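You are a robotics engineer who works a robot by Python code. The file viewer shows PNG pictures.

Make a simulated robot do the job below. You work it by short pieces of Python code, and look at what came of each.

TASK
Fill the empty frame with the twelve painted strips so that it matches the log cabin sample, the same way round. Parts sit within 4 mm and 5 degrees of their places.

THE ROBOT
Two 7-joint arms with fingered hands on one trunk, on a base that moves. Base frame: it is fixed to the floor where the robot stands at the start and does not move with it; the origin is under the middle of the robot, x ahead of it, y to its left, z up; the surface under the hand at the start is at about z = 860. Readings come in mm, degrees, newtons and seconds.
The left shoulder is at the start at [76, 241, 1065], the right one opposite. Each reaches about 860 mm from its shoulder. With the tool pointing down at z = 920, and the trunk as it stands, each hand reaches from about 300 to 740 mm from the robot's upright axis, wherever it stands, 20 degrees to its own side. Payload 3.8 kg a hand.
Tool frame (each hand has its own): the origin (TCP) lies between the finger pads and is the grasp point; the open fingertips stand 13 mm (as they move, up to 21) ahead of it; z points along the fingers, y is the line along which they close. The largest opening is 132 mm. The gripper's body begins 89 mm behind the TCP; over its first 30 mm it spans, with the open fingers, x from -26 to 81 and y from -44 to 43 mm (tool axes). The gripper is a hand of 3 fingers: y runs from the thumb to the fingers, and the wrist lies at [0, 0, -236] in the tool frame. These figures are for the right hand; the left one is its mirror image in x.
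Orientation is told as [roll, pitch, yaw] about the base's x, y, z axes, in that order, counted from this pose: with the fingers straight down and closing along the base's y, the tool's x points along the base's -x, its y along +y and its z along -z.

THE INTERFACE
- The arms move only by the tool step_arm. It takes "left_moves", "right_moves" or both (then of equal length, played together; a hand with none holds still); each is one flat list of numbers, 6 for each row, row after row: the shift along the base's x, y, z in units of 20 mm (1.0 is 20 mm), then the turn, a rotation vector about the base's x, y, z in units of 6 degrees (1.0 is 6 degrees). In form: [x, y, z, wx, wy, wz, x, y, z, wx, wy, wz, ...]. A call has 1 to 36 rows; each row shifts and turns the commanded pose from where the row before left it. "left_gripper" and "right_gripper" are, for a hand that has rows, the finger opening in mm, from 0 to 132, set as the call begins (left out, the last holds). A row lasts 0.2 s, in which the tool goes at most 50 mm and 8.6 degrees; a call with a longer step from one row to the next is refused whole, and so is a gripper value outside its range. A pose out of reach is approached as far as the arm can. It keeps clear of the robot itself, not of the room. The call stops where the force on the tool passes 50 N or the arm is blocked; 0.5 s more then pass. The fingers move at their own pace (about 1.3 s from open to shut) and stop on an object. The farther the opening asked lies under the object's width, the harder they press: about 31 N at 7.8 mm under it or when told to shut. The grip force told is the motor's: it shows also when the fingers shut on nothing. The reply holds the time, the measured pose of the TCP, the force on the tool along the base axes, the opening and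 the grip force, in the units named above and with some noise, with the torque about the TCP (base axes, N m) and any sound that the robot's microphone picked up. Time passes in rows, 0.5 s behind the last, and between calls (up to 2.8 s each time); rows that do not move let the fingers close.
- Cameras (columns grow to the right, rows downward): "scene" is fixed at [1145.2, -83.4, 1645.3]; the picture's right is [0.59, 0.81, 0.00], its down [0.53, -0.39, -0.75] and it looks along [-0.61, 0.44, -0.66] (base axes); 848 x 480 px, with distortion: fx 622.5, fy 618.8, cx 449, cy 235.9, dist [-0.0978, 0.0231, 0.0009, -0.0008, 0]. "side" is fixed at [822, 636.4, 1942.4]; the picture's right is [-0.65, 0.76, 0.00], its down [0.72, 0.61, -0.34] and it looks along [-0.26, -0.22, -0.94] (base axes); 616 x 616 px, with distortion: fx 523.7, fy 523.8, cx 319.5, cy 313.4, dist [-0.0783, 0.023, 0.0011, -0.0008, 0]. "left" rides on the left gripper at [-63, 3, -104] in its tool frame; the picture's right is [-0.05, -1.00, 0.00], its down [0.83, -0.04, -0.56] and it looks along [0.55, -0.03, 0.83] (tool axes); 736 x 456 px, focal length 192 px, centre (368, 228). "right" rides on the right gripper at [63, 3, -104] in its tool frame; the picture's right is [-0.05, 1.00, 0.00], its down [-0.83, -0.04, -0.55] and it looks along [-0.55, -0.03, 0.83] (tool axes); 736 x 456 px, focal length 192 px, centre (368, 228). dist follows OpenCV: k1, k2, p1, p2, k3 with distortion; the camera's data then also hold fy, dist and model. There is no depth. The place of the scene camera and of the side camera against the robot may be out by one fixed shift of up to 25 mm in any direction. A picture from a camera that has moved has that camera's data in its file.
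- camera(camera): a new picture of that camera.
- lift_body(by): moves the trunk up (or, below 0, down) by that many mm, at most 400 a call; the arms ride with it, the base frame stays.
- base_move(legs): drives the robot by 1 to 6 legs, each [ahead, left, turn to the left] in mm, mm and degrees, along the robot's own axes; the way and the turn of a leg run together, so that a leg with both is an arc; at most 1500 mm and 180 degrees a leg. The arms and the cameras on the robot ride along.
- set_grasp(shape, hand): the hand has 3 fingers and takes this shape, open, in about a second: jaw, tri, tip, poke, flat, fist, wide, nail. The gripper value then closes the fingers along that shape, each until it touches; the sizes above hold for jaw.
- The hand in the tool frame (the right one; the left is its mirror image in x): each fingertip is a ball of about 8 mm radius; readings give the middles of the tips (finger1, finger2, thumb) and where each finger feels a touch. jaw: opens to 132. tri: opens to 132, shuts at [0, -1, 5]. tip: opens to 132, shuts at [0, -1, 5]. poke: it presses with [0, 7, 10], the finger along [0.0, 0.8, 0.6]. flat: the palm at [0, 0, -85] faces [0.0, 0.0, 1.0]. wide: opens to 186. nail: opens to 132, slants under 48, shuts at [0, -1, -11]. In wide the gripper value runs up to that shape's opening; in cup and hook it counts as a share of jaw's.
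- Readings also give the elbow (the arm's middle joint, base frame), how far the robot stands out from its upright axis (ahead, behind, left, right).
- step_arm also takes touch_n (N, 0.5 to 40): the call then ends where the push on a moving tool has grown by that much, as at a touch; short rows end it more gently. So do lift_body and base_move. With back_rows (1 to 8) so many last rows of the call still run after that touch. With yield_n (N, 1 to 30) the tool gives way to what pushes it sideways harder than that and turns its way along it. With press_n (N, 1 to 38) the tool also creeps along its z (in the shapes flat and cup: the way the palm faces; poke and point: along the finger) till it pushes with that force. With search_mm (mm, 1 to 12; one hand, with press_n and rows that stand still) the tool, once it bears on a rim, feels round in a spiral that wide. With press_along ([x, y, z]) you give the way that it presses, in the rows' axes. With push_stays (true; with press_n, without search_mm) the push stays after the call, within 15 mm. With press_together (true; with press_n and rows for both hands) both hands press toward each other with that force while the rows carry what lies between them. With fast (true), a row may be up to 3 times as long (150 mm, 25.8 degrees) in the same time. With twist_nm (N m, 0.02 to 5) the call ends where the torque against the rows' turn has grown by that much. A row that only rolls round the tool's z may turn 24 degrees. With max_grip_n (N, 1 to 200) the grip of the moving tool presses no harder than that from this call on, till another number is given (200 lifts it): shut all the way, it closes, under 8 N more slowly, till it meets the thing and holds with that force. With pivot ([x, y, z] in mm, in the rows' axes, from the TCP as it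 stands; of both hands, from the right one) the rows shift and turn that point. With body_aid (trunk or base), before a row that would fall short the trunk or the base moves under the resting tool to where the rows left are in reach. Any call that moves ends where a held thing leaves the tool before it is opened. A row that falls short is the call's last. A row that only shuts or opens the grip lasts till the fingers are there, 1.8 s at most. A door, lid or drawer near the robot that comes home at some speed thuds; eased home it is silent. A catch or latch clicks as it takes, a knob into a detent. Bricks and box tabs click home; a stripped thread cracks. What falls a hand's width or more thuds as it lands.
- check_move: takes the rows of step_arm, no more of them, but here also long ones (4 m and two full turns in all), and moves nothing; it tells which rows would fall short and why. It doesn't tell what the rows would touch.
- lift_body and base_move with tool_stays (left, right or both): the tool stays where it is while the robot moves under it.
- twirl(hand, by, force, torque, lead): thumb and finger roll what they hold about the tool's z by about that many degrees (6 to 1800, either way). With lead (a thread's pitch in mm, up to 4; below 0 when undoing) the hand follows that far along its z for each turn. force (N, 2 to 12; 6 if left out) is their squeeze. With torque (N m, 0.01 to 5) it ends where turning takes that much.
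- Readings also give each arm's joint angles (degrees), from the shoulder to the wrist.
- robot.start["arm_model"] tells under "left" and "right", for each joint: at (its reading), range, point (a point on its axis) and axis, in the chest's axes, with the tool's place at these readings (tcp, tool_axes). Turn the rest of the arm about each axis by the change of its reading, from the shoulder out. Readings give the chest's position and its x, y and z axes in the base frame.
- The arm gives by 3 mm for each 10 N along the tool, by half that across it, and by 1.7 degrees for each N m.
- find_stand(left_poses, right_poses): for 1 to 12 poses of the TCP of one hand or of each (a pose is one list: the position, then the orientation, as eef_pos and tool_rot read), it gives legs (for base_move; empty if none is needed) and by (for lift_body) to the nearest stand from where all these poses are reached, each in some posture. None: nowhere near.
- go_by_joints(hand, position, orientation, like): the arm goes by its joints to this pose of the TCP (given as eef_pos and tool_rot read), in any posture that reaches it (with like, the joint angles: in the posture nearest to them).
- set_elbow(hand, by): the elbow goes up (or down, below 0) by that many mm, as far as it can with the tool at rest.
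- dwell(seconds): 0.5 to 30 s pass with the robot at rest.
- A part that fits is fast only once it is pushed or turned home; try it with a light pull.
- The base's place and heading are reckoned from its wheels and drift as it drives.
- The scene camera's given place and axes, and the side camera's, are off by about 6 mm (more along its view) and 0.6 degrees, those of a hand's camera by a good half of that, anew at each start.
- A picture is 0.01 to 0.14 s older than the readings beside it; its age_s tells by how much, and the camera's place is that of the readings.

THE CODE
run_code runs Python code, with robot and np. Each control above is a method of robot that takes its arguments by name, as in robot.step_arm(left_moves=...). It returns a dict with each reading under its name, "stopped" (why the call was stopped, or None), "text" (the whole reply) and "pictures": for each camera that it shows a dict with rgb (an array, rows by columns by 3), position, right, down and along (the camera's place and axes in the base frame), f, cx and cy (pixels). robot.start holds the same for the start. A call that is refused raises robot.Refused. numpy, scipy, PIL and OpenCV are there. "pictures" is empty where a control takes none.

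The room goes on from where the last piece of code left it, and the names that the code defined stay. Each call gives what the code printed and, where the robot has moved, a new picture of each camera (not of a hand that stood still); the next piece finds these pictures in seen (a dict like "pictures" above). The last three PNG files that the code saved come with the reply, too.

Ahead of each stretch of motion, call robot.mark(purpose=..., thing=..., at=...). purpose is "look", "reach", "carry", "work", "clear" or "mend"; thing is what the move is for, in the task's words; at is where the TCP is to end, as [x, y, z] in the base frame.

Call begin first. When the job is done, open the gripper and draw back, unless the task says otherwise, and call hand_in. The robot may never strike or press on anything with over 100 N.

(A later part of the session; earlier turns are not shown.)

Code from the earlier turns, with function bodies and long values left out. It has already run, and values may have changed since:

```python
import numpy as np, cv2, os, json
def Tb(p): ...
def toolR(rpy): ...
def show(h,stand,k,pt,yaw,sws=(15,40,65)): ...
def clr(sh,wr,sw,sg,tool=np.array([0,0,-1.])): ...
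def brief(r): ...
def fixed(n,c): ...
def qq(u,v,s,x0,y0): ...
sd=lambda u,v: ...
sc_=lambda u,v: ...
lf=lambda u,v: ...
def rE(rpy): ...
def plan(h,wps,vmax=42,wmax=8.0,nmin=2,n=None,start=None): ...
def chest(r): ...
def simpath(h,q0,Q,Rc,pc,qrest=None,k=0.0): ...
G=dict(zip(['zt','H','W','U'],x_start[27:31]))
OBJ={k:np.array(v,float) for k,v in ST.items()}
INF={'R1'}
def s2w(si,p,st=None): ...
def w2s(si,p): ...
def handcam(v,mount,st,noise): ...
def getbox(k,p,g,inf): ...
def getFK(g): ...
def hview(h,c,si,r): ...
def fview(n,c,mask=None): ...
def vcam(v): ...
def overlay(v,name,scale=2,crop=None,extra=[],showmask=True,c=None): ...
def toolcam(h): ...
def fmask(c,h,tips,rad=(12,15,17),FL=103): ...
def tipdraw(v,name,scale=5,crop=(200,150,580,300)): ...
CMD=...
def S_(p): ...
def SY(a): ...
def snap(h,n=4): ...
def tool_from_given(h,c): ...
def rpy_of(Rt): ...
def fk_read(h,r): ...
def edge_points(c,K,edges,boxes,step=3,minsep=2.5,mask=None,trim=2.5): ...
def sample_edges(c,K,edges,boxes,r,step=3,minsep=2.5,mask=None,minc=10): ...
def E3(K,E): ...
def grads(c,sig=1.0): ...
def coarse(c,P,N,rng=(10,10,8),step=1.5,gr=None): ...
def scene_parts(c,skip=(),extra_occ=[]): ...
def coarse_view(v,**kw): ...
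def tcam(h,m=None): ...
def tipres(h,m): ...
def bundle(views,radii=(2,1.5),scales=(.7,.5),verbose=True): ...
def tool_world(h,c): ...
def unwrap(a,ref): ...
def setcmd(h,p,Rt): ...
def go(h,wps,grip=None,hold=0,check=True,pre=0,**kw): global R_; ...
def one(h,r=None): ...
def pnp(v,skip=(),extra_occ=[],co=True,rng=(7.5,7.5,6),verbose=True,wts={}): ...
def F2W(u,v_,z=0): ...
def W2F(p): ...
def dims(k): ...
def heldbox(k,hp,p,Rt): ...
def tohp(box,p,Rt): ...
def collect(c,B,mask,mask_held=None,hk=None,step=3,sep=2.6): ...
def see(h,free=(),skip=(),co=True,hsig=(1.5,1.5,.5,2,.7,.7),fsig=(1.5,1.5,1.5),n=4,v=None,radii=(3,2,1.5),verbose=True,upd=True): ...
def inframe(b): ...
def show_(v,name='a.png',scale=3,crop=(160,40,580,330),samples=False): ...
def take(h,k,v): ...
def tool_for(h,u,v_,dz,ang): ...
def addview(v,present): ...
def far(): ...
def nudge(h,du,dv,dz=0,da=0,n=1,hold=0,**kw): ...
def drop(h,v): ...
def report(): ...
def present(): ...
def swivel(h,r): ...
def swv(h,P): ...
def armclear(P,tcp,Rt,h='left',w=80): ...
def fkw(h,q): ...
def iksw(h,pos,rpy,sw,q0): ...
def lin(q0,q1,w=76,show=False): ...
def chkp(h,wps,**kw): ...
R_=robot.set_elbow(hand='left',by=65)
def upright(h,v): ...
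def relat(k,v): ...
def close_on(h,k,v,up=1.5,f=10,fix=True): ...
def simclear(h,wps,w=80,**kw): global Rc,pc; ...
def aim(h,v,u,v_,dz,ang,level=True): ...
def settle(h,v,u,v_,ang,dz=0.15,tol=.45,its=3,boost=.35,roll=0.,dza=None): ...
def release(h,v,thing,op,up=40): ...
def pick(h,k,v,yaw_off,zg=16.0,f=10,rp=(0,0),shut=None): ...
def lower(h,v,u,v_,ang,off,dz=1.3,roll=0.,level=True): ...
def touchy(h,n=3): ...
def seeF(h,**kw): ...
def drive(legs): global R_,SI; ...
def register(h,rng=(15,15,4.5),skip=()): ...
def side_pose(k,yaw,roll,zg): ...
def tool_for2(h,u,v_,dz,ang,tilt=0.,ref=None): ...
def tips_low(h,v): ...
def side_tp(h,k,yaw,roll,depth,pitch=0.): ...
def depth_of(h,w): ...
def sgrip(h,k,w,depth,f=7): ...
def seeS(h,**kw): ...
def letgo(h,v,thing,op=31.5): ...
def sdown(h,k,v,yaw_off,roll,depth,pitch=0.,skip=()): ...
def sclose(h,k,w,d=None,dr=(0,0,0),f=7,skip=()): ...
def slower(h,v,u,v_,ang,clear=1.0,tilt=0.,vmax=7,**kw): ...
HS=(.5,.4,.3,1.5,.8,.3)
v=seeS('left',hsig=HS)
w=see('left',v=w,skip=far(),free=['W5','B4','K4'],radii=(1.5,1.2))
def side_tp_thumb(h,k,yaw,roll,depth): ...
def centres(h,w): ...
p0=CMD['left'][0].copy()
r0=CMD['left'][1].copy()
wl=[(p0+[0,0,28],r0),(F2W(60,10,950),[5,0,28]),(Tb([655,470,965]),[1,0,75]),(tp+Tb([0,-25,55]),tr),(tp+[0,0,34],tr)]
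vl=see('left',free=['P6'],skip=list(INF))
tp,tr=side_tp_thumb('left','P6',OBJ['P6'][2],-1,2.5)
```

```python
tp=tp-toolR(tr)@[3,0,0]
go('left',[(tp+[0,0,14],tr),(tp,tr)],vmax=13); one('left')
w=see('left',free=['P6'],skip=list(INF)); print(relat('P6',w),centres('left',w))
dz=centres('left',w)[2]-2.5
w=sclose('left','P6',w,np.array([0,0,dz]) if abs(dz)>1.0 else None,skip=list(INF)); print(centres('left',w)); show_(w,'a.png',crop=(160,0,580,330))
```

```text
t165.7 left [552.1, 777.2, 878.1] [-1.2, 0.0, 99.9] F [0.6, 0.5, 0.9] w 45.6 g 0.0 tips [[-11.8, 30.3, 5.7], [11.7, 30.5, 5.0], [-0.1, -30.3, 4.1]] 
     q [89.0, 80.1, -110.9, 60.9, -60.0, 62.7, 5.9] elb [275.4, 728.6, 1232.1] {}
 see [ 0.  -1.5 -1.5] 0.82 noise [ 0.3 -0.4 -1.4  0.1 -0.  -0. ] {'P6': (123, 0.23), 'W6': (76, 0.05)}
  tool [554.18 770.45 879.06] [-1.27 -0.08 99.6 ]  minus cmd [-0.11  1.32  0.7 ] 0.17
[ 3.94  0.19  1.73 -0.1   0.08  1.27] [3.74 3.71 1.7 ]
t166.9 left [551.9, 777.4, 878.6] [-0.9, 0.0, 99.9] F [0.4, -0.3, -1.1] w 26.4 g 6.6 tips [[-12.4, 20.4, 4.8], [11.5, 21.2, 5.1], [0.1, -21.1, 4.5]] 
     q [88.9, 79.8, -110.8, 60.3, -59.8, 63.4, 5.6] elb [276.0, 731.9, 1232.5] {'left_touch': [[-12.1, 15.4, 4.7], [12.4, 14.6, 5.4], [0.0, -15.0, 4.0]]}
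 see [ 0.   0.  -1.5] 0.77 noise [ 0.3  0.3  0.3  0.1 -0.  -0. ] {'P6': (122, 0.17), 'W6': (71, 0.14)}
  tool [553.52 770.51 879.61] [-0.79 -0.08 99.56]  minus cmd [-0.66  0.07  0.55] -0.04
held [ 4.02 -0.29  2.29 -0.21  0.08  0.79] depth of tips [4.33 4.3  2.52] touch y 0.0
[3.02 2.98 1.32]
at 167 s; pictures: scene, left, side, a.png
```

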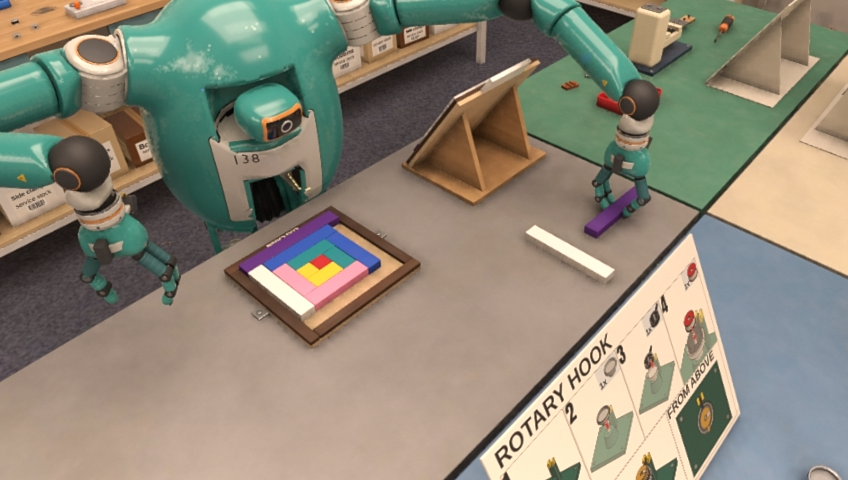

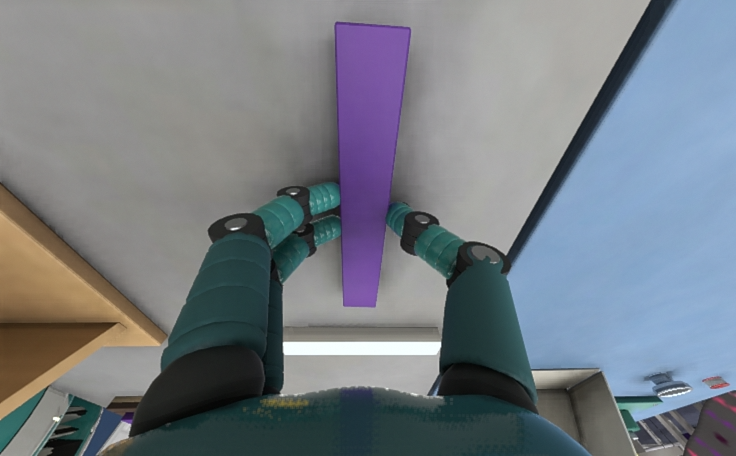

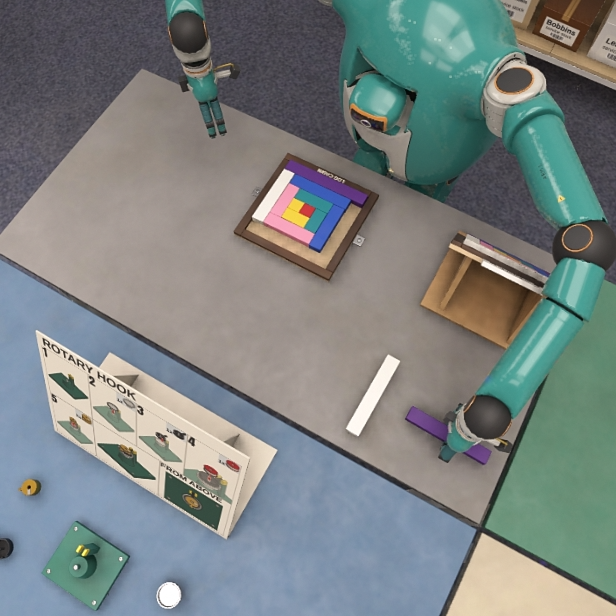

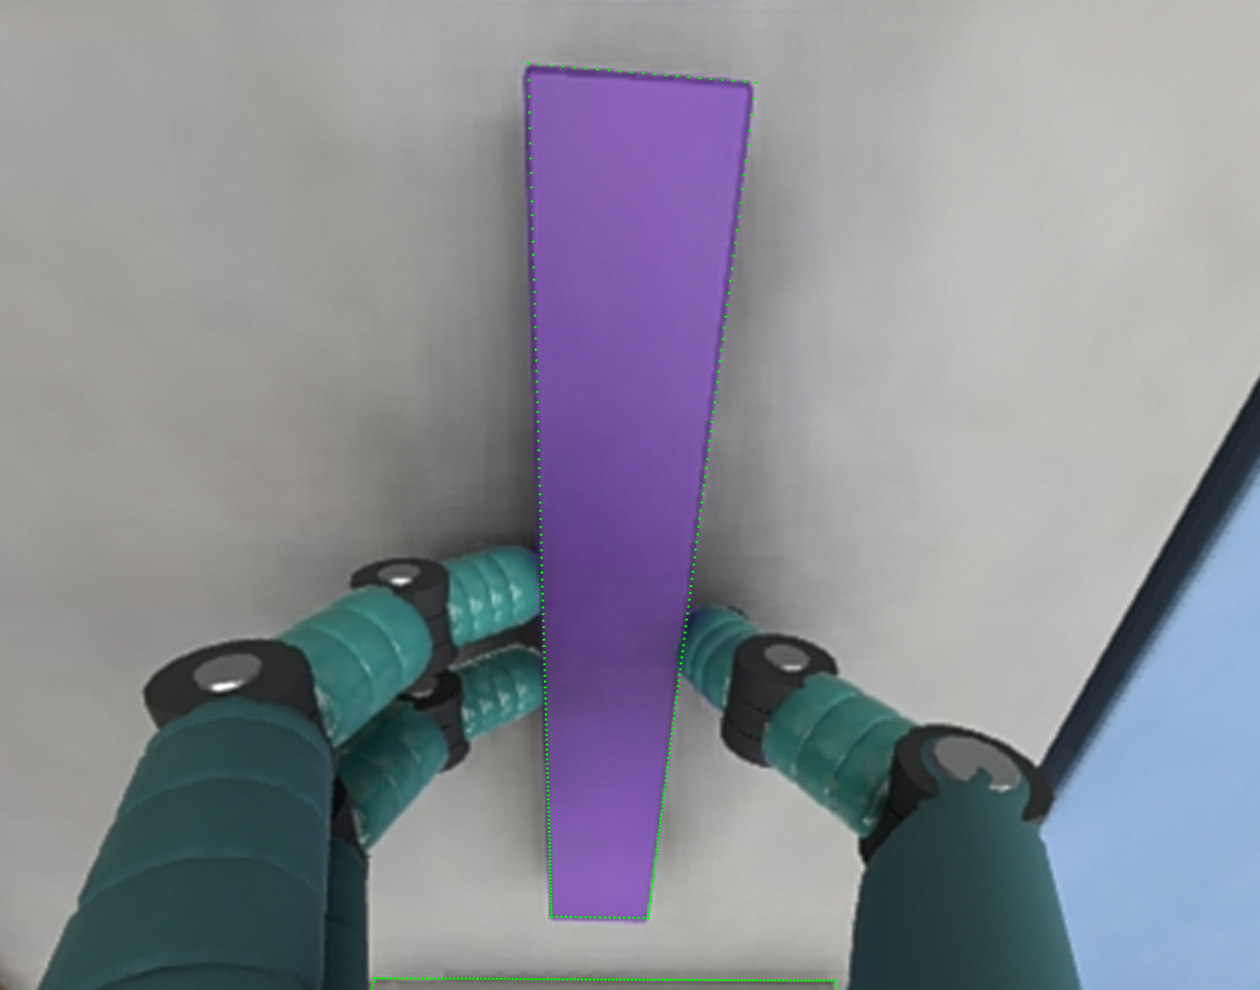

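```python
upright('left',w)
tp,tr=tool_for2('left',17.5,93.2,26,0,ref=11.5); print(tp,tr)
p0=CMD['left'][0].copy(); r0=CMD['left'][1].copy()
wps=[(p0+[0,0,26],r0),(p0+Tb([-12,-55,58]),r0+[0,0,-8]),(Tb([590,385,945]),[r0[0],0,52]),(F2W(40,115,930),[r0[0],0,18]),(tp,tr)]
print(chkp('left',wps+[(tp-[0,0,14],tr)])); simclear('left',wps+[(tp-[0,0,14],tr)])
robot.mark(purpose='carry',thing='remaining purple strip',at=[round(a) for a in S_(tool_for2('left',15,89.7,13,0,ref=11.5)[0])])
go('left',wps,vmax=30,wmax=7); one('left')
v=seeS('left',hsig=HS); print(tips_low('left',v)); show_(v,'a.png',crop=(180,0,680,330))
```

```text
[357.50308898 315.39766204 914.19191332] [-0.79327927 -0.07955069 11.69585143]
every row is in reach
 sim: min clear [ 78  66 130 125 153] end q [ 109.   53. -105.  126.  -90.   60.   21.] sw 27.4 err 0.0
t171.6 left [358.0, 320.8, 913.5] [-0.9, -0.1, 12.1] F [0.2, 0.2, -0.2] w 26.0 g 7.1 tips [[-12.4, 20.4, 4.8], [11.5, 21.2, 5.1], [0.1, -21.1, 4.5]] 
     q [110.6, 53.8, -105.2, 126.9, -87.6, 60.0, 19.6] elb [361.1, 586.7, 1292.1] {'left_touch': [[-12.3, 15.1, 5.5], [11.3, 15.6, 5.6], [0.1, -15.4, 4.4]]}
 see [ 1.5 -1.5  1.5] 0.93 noise [-1.7 -0.6  2.4 -0.   0.1  0.1] {'W5': (45, 0.35), 'B4': (34, 0.46), 'P7': (21, 0.18), 'B5': (3, 1.1), 'P6': (83, 0.19), 'F': (217, 0.16)}
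  tool [355.86 319.04 912.42] [-1.15  0.02 11.75]  minus cmd [-1.65  3.65 -1.77] 0.05
  held [ 4.02 -0.27  2.28 -0.27 -0.19  0.75] | in frame [16.61 97.11 24.24 -0.01 -0.18 -0.4 ]
[11.78 11.77 13.84]
at 172 s; pictures: scene, left, side, a.png
```

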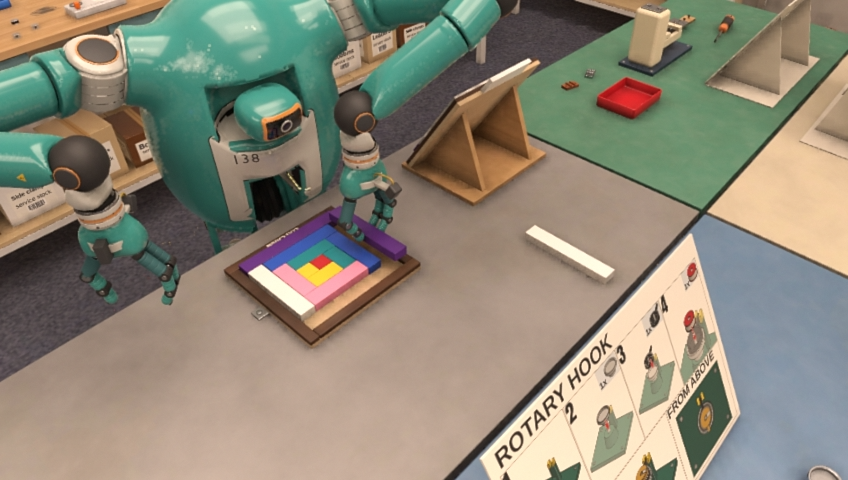

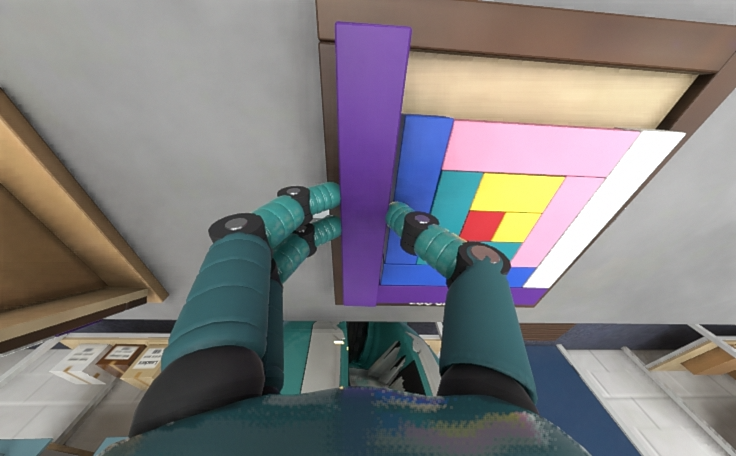

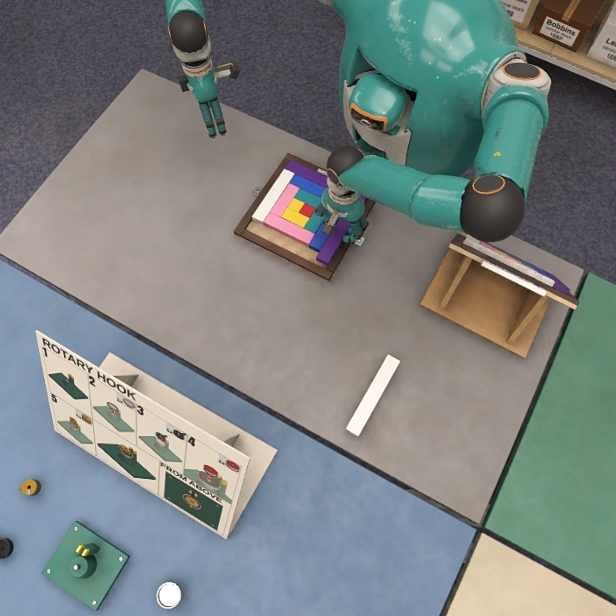

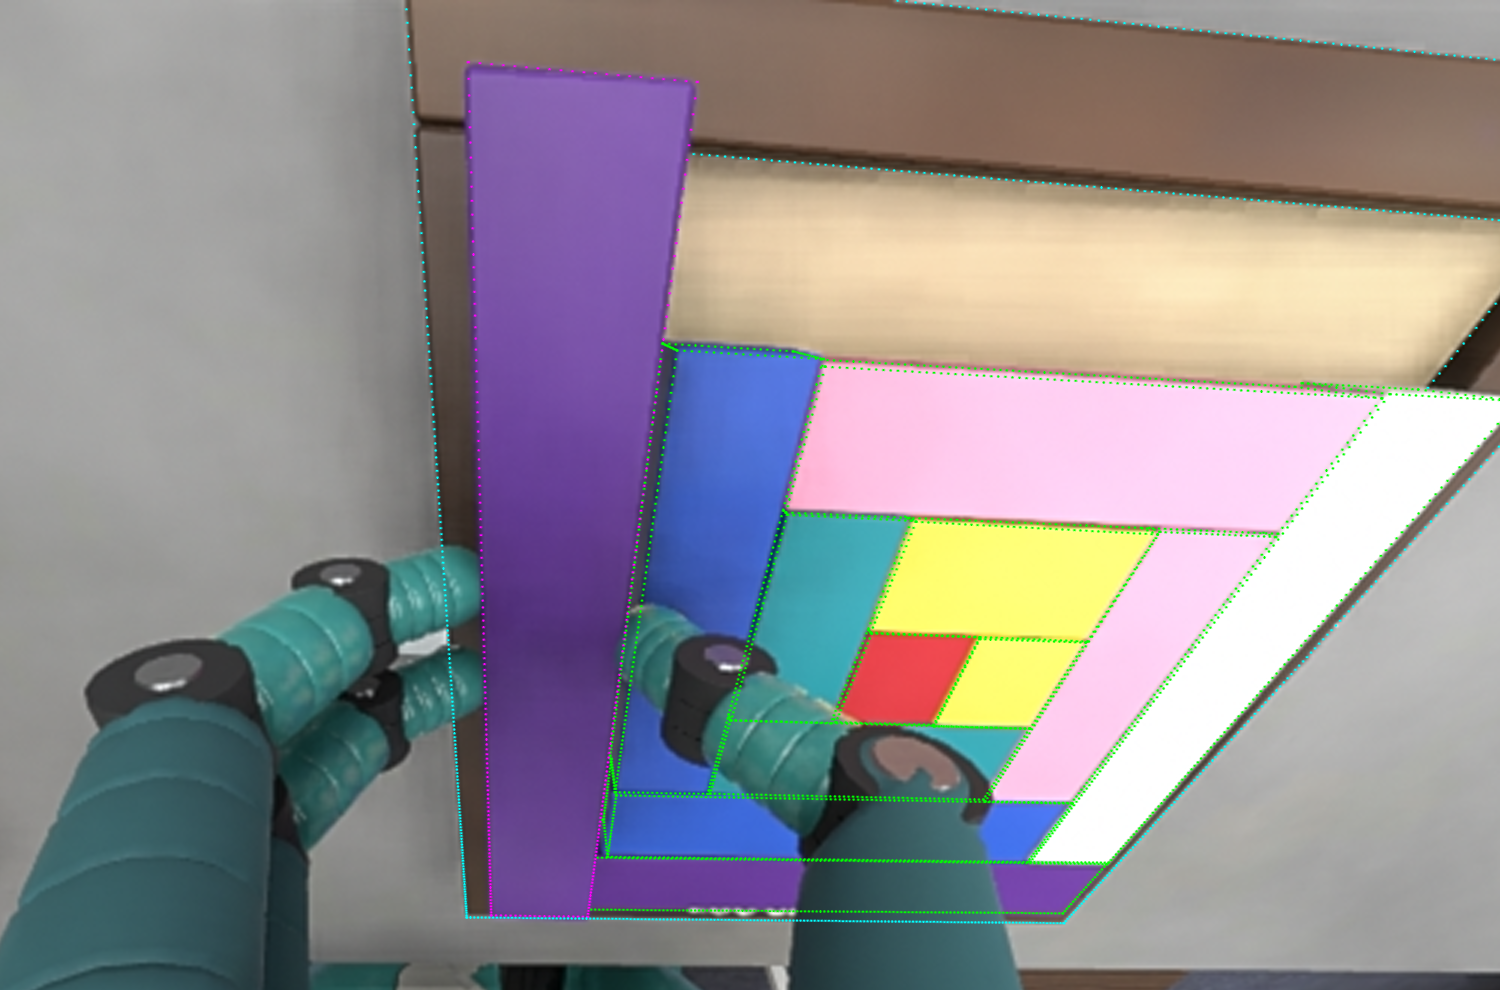

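```python
upright('left',v); tp,tr=tool_for2('left',16.8,92.0,12.6,0)
mid=tp+[0,0,6]
go('left',[(mid,tr),(tp,tr)],vmax=7,hold=1); one('left')
v=seeS('left',hsig=HS); print(tips_low('left',v)); show_(v,'a.png',crop=(180,0,680,330))
```

```text
t172.8 left [359.8, 315.2, 902.2] [-0.6, 0.4, 11.7] F [-0.1, 0.0, -0.1] w 25.9 g 7.4 tips [[-12.4, 20.4, 4.8], [11.5, 21.2, 5.1], [0.1, -21.1, 4.5]] 
     q [109.3, 51.8, -105.4, 125.1, -88.3, 59.7, 19.3] elb [365.8, 580.3, 1285.6] {'left_touch': [[-11.7, 15.3, 4.6], [11.3, 15.0, 5.2], [-0.4, -15.2, 4.1]]}
 see [0.  0.  1.5] 0.86 noise [ 0.   0.9  0.5  0.2 -0.1 -0.1] {'W5': (43, 0.76), 'B4': (22, 0.17), 'P7': (2, 0.11), 'K4': (89, 0.47), 'P6': (113, 0.28), 'F': (173, 0.27)}
  tool [357.28 312.22 901.94] [-0.51  0.2  11.42]  minus cmd [ 0.22 -1.85  1.17] -0.33
  held [ 4.05 -0.2   2.1  -0.26  0.02  0.77] | in frame [16.62 90.25 13.95 -0.33  0.22  0.25]
[1.58 1.5  3.12]
at 173 s; pictures: scene, left, side, a.png
```

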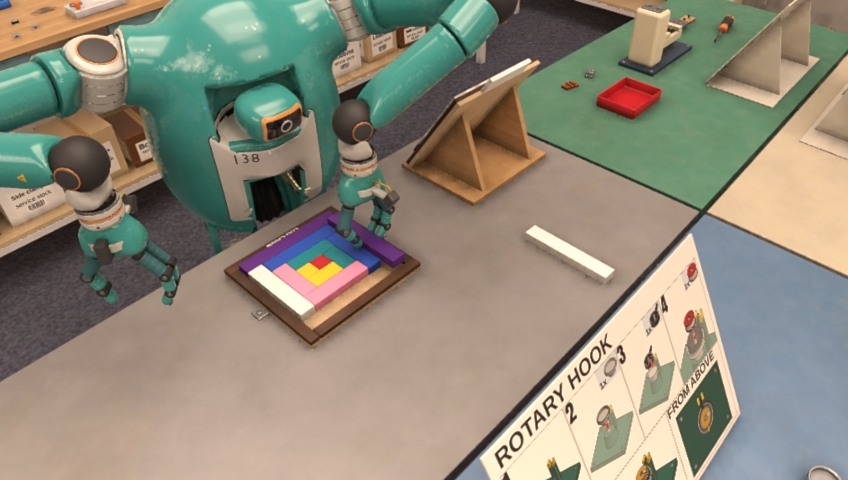

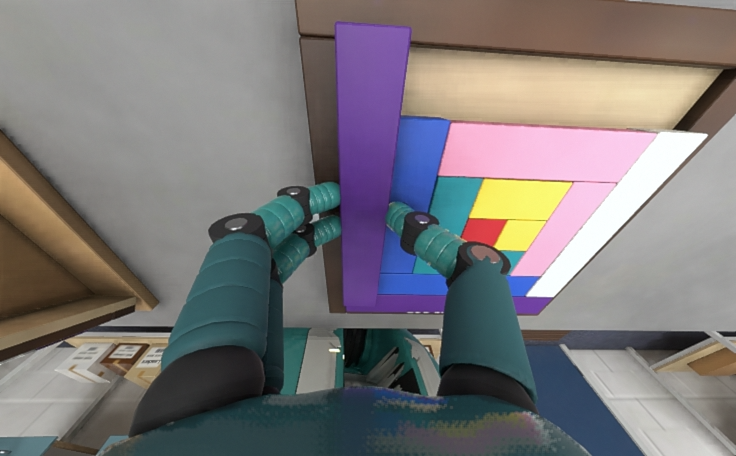

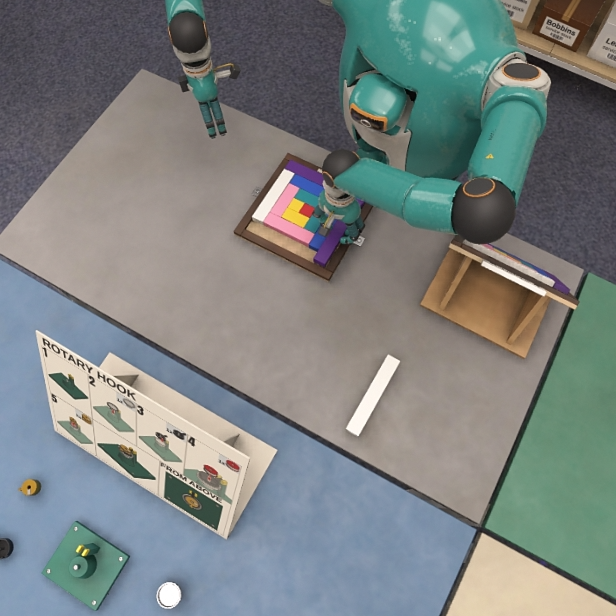

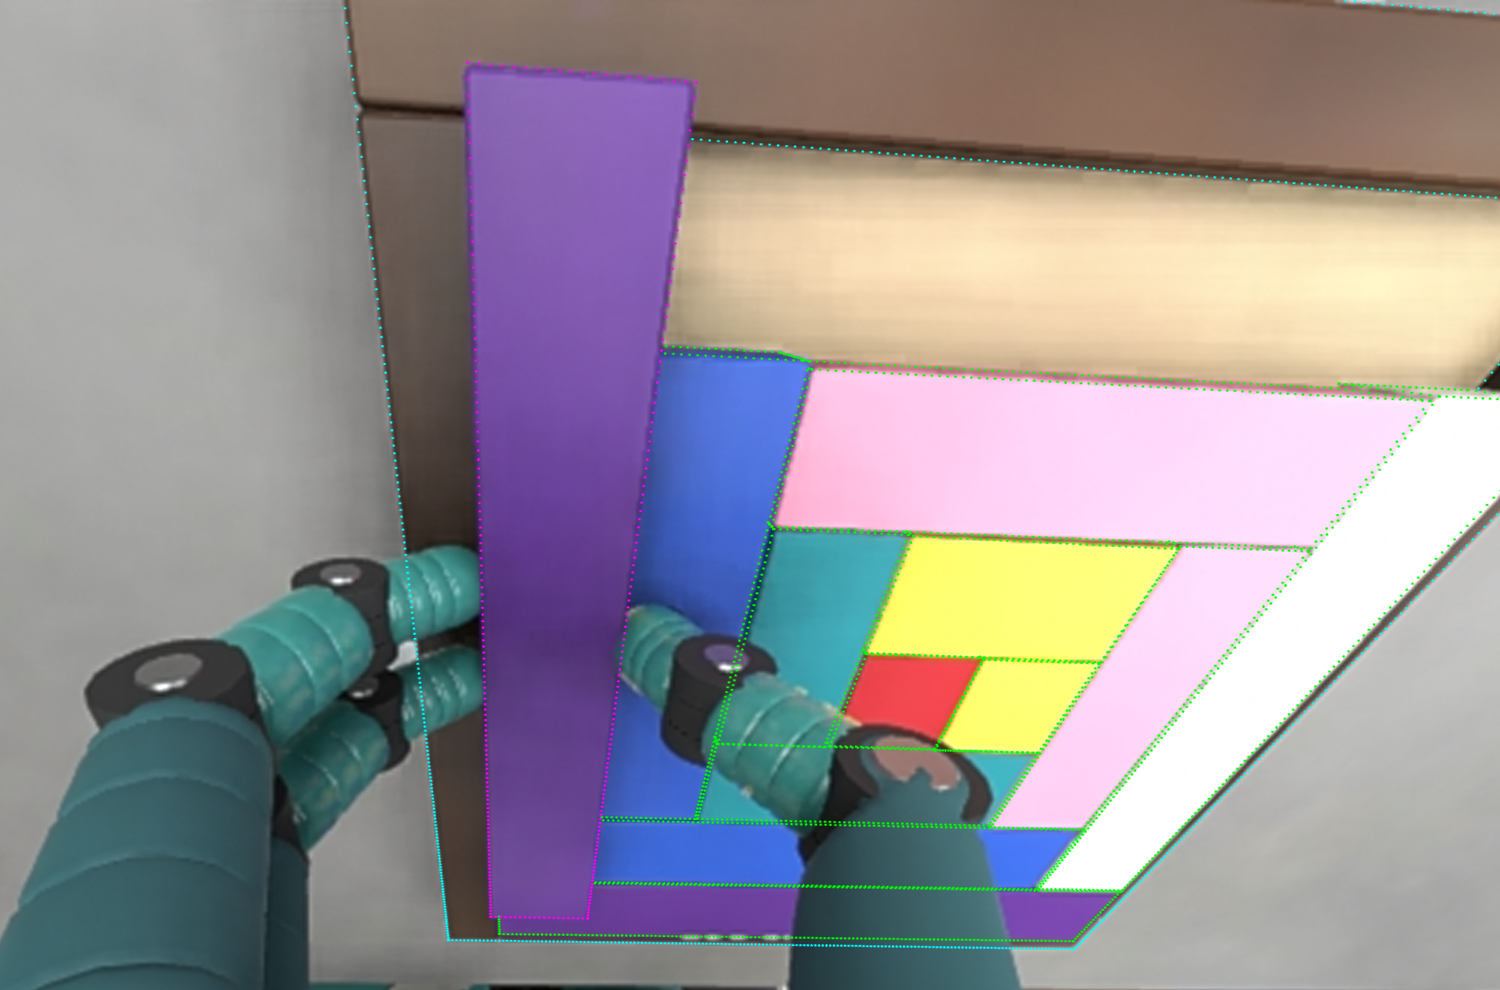

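```python
for fr,fs in [(['W5'],(3,3,3)),(['W5','K4','B4'],(3,3,3))]:
    q=see('left',skip=far(),v=dict(v),free=fr,fsig=fs,hsig=HS,upd=False,radii=(2,1.5,1.2))
    for k in fr: print(k,inframe(q['B'][k]))
show_(q,'a.png',scale=4,crop=(280,0,736,330))
```

```text
see [0.  0.  1.5] 0.86 noise [ 0.1  0.9  0.4  0.1 -0.1 -0.1] {'W5': (36, 0.12), 'B4': (22, 0.16), 'P7': (3, 0.09), 'K4': (93, 0.44), 'P6': (111, 0.2), 'F': (165, 0.2)}
  tool [357.28 312.16 902.08] [-0.5   0.25 11.44]  minus cmd [ 0.21 -1.91  1.31] -0.32
  held [ 4.08 -0.27  1.96 -0.22 -0.02  0.74] | in frame [16.56 90.13 14.24 -0.27  0.22  0.24]
W5 [ -0.37 -90.42   0.     0.32   0.     0.  ]
 see [0.  0.  1.5] 0.86 noise [-0.1  0.2  0.4 -0.  -0.1 -0. ] {'W5': (30, 0.08), 'B4': (24, 0.13), 'P7': (1, 0.34), 'K4': (44, 0.09), 'P6': (94, 0.19), 'F': (164, 0.12)}
  tool [357.67 312.37 901.83] [-0.58  0.36 11.36]  minus cmd [ 0.6  -1.69  1.06] -0.39
  held [ 4.08 -0.2   2.   -0.27 -0.02  0.74] | in frame [16.99 90.34 13.95 -0.39  0.34  0.16]
W5 [ -0.19 -90.3    0.     0.22   0.     0.  ]
K4 [ 58.33 -14.01   0.     0.2    0.     0.  ]
B4 [15.61 60.58  0.    0.47  0.    0.  ]
at 173 s; pictures: a.png
```

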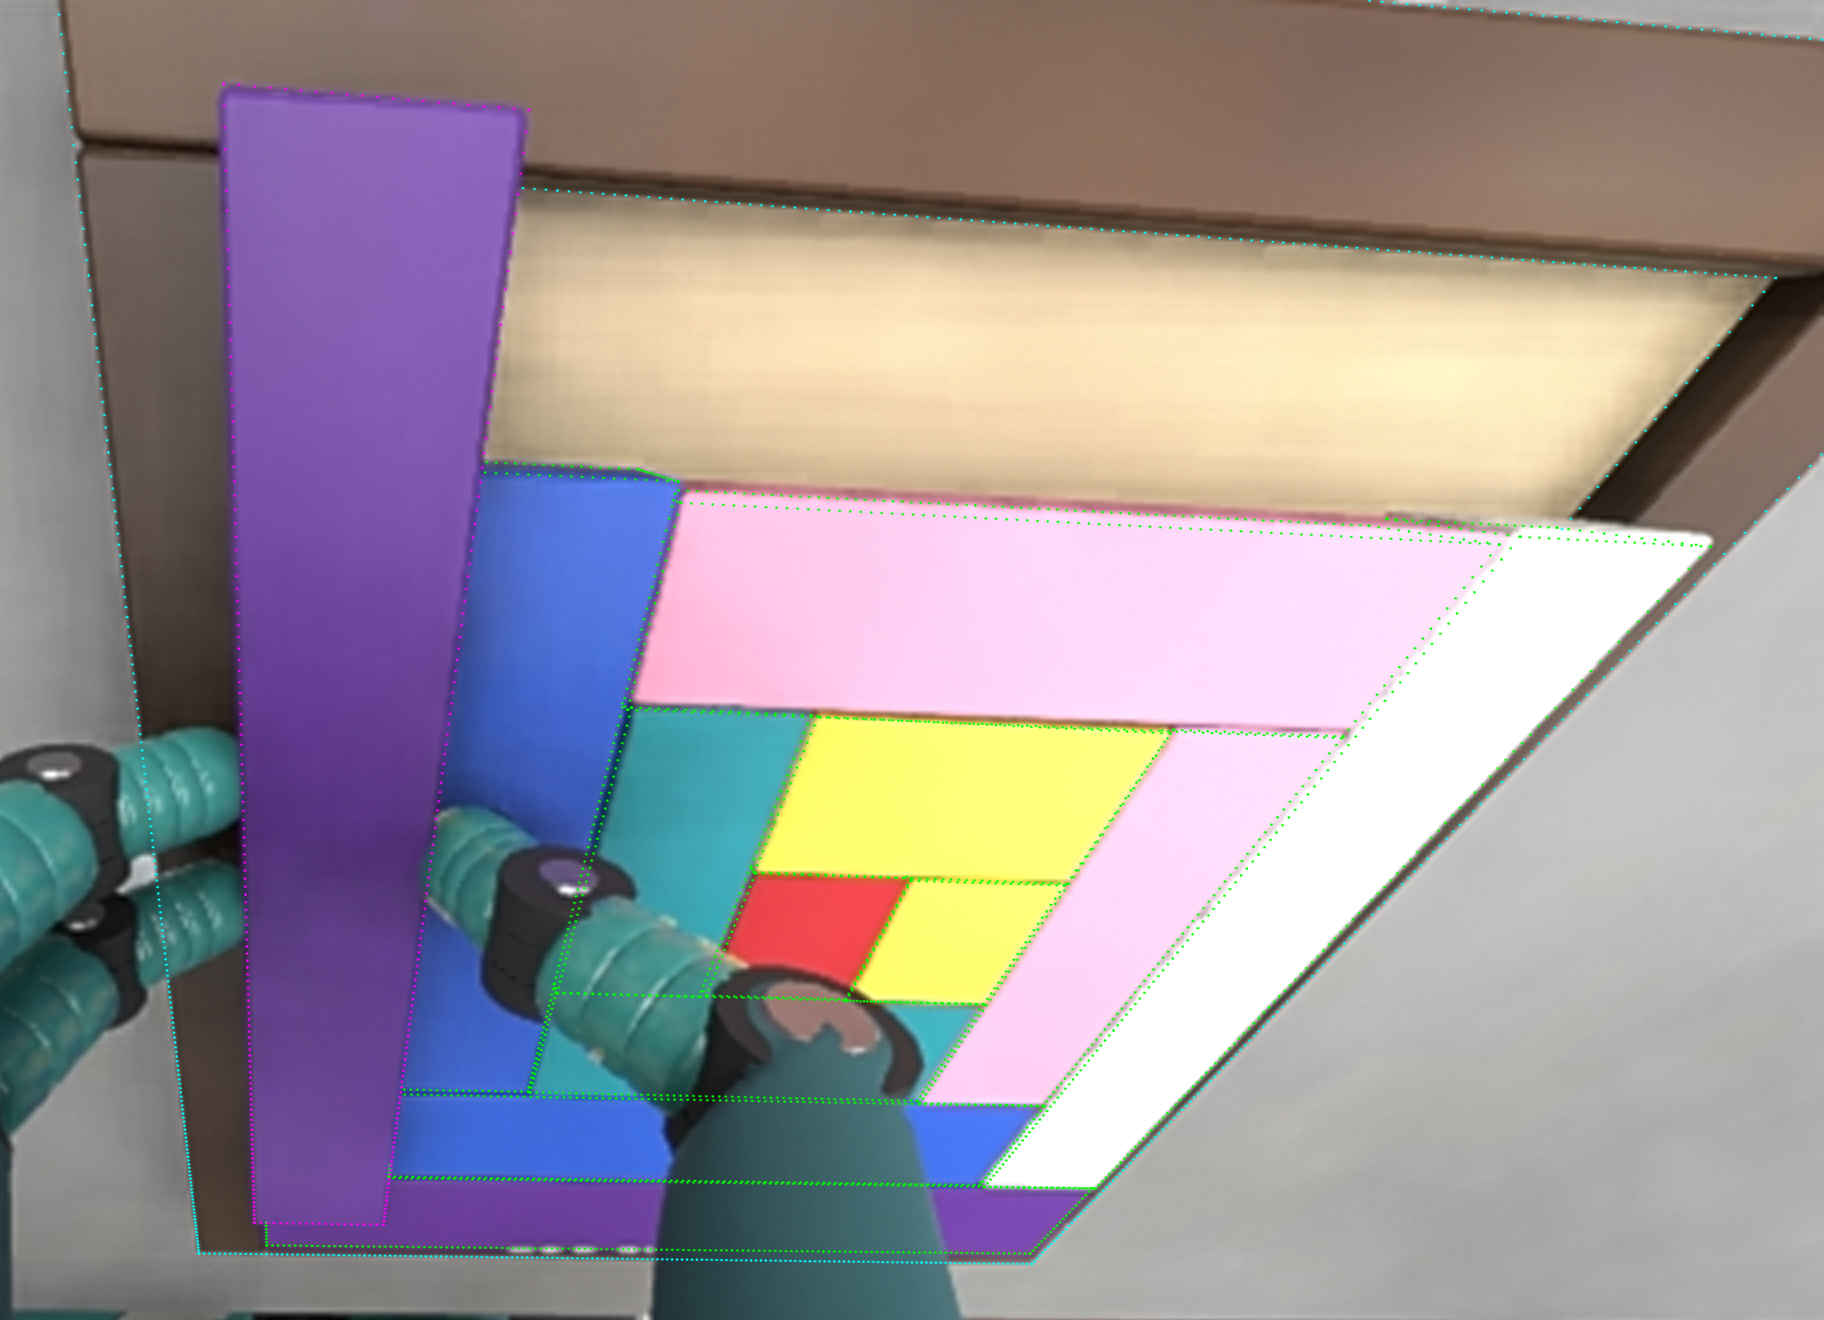

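```python
upright('left',q); nudge('left',-2.3,-1.0,-.7,da=.35,n=2,hold=1); one('left')
v=seeS('left',hsig=HS,free=['W5','K4','B4'],fsig=(3,3,3),upd=False); print(tips_low('left',v)); show_(v,'a.png',scale=4,crop=(280,0,736,330))
for k in ['W5','K4','B4']: print(k,inframe(v['B'][k]))
```

```text
t173.5 left [356.8, 314.3, 901.4] [-0.3, 0.0, 12.2] F [-0.5, 0.1, -0.3] w 25.9 g 7.5 tips [[-12.4, 20.4, 4.8], [11.5, 21.2, 5.1], [0.1, -21.1, 4.5]] 
     q [109.5, 51.1, -105.4, 125.3, -88.7, 60.0, 20.9] elb [367.9, 575.0, 1284.4] {'left_touch': [[-10.6, 14.9, 4.5], [11.2, 15.0, 4.4], [-0.2, -15.1, 3.4]]}
 see [ 0.  -1.5  1.5] 0.88 noise [-2.   0.1  0.1  0.1 -0.1 -0.1] {'W5': (30, 0.09), 'B4': (10, 0.07), 'P7': (3, 0.5), 'K4': (10, 6.62), 'P6': (117, 0.2), 'F': (149, 0.14)}
  tool [355.69 311.32 901.32] [-0.22  0.05 11.85]  minus cmd [0.07 0.39 0.2 ] 0.14
  held [ 4.02 -0.19  2.07 -0.37  0.08  0.75] | in frame [14.91 89.69 13.35 -0.    0.13  0.53]
[1.05 1.03 2.4 ]
W5 [  1.11 -90.36   0.     0.26   0.     0.  ]
K4 [ 59.24 -10.42   0.     0.16   0.     0.  ]
B4 [15.33 60.37  0.    0.34  0.    0.  ]
at 173 s; pictures: scene, side, a.png
```

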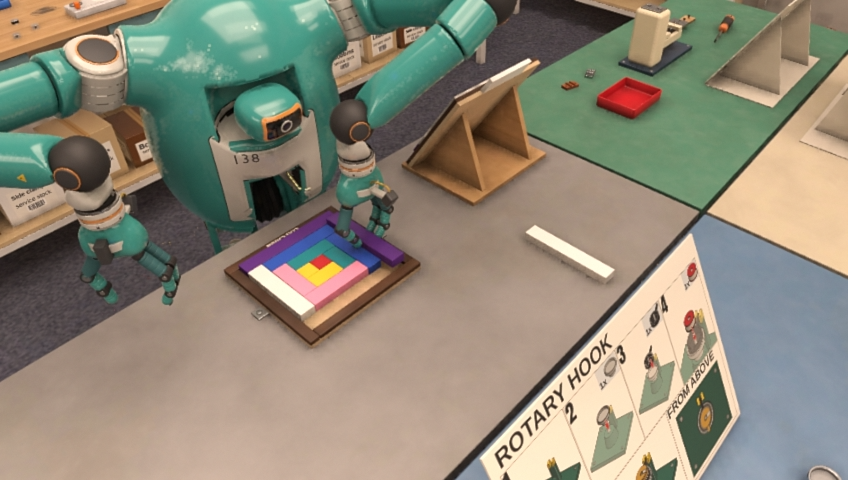

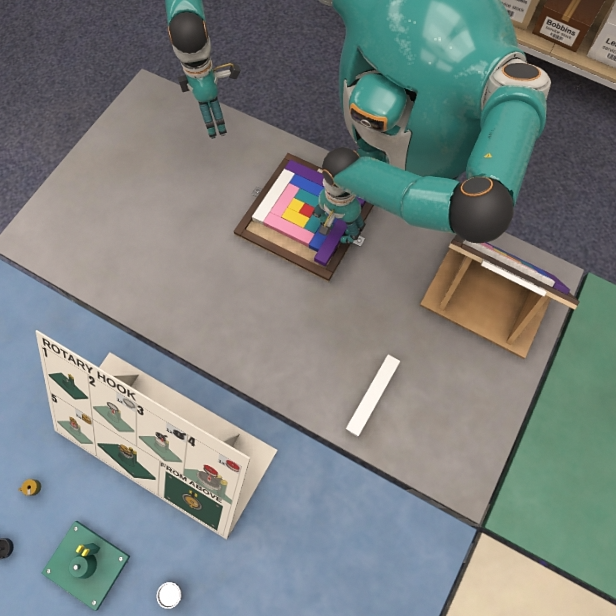

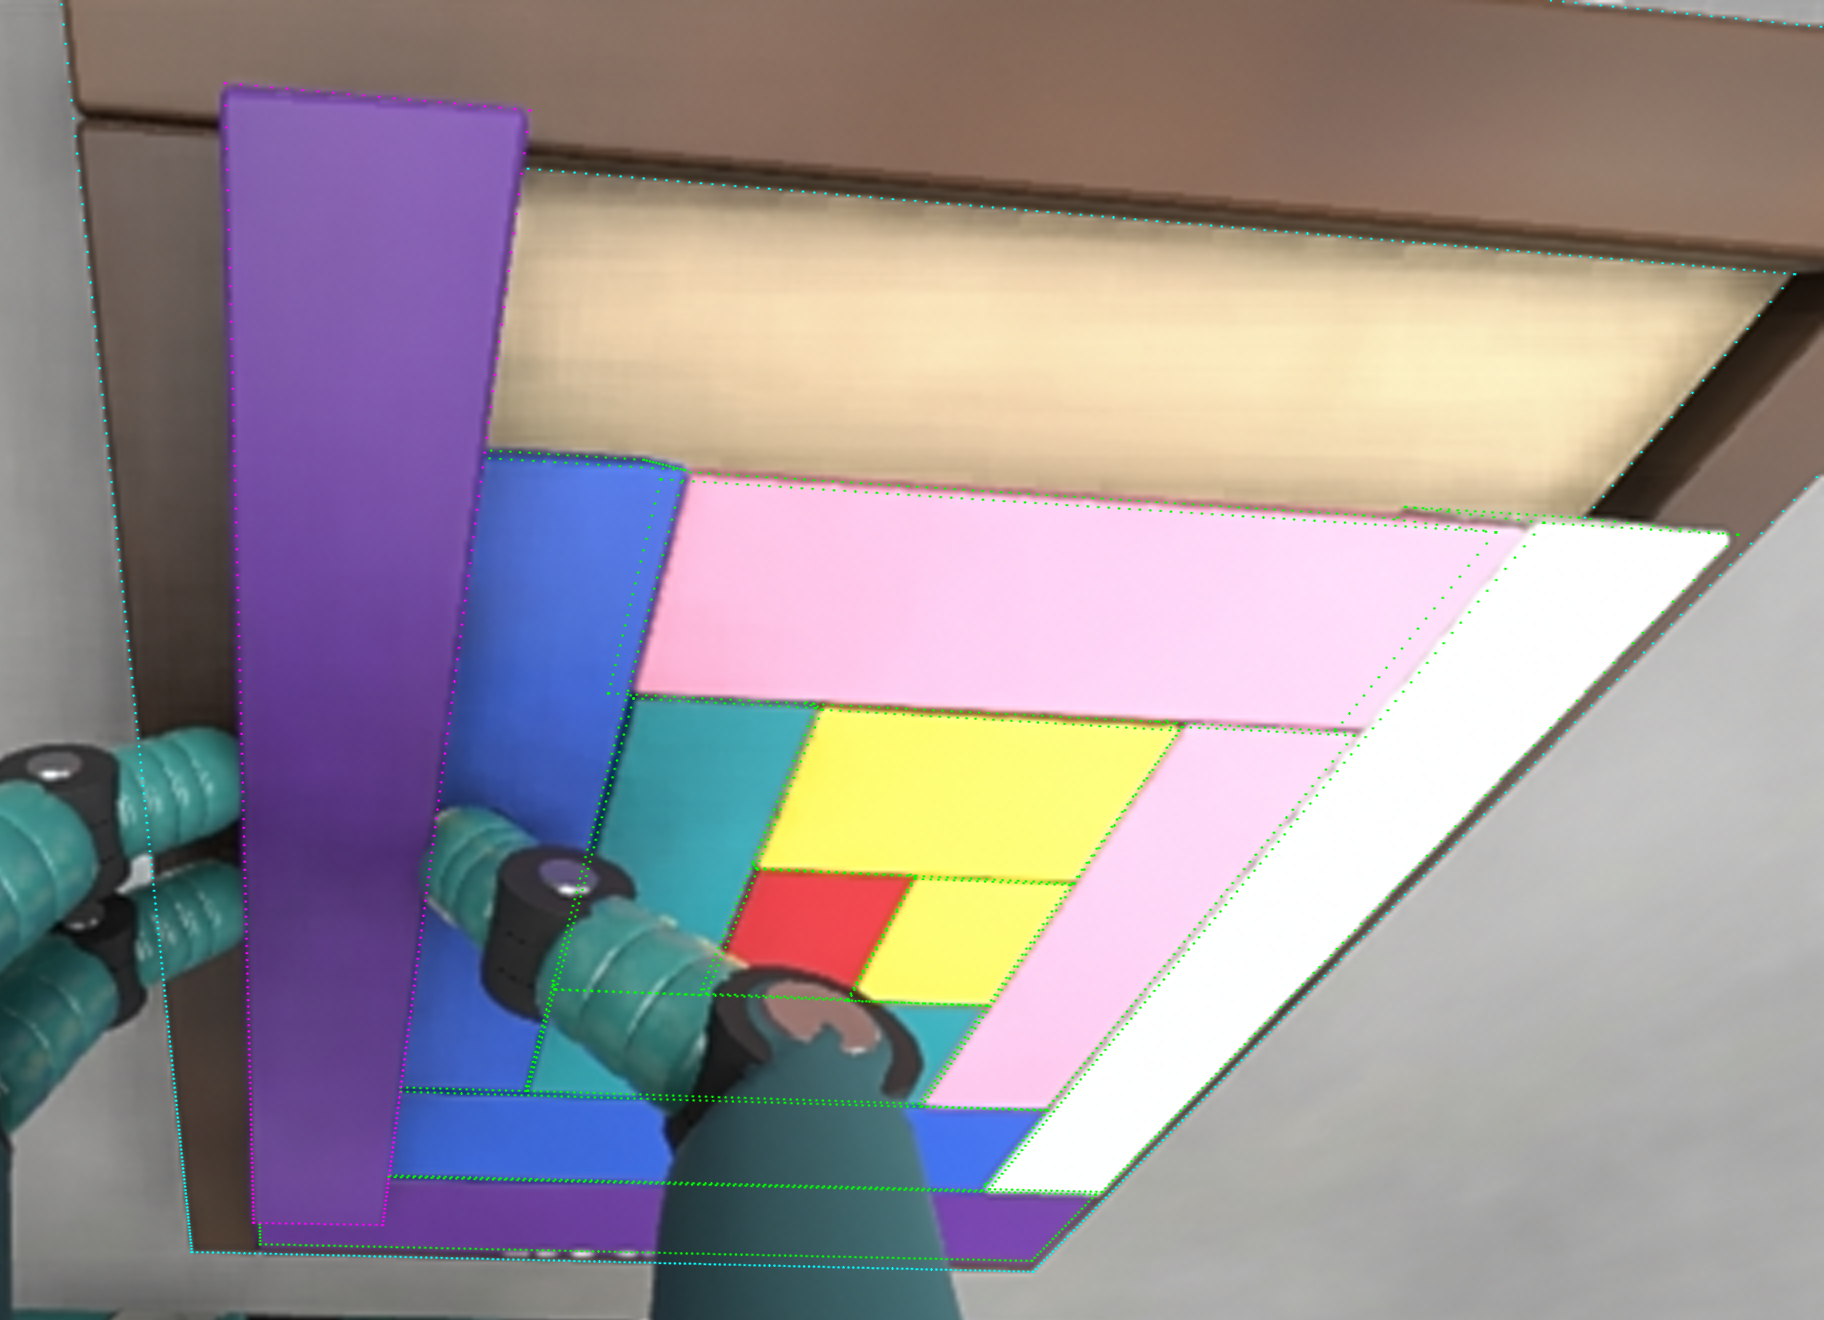

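```python
OBJ['B4']=np.r_[F2W(15.35,60.3)[:2],G['fa']+.3]; OBJ['W5']=np.r_[F2W(.6,-90.1)[:2],G['fa']+.25]; OBJ['K4'][:2]=F2W(59.4,-14.3)[:2]
w=letgo('left',v,'remaining purple strip',op=31.5); show_(w,'a.png',scale=4,crop=(280,0,736,330))
```

```text
t174.5 left [356.9, 314.0, 901.6] [-0.3, 0.0, 12.2] F [-0.2, -0.1, -0.1] w 29.5 g 0.0 tips [[-11.7, 22.7, 5.6], [11.8, 23.5, 6.5], [-0.4, -24.8, 4.1]] 
     q [109.5, 51.1, -105.4, 125.3, -88.7, 60.0, 20.9] elb [367.9, 575.0, 1284.4] {}
 see [ 0.  -1.5  1.5] 0.88 noise [-2.   0.1  0.2  0.1 -0.  -0.1] {'P6': (77, 0.09), 'W5': (32, 0.14), 'P7': (4, 0.33), 'F': (156, 0.12)}
  tool [355.9  310.99 901.34] [-0.28  0.06 11.88]  minus cmd [ 0.21 -0.34  0.02] 0.03
   Y1 off u,v [-0.4   0.47] deg 0.27
   Y2 off u,v [-0.77  0.17] deg -0.24
   T2 off u,v [-0.47  0.38] deg 0.06
   T3 off u,v [0.53 0.6 ] deg -0.01
   K3 off u,v [-0.2   0.67] deg 0.25
   K4 off u,v [-0.47  0.67] deg 0.29
   B4 off u,v [0.38 0.43] deg 0.3
   B5 off u,v [ 0.17 -0.07] deg 0.26
   W5 off u,v [ 0.6 -0.3] deg 0.25
   P6 off u,v [ 0.01 -0.02] deg 0.09
   P7 off u,v [ 0.49 -0.  ] deg 0.24
   R1 off u,v [-0.   -0.12] deg 0.1
at 175 s; pictures: scene, left, side, a.png
```

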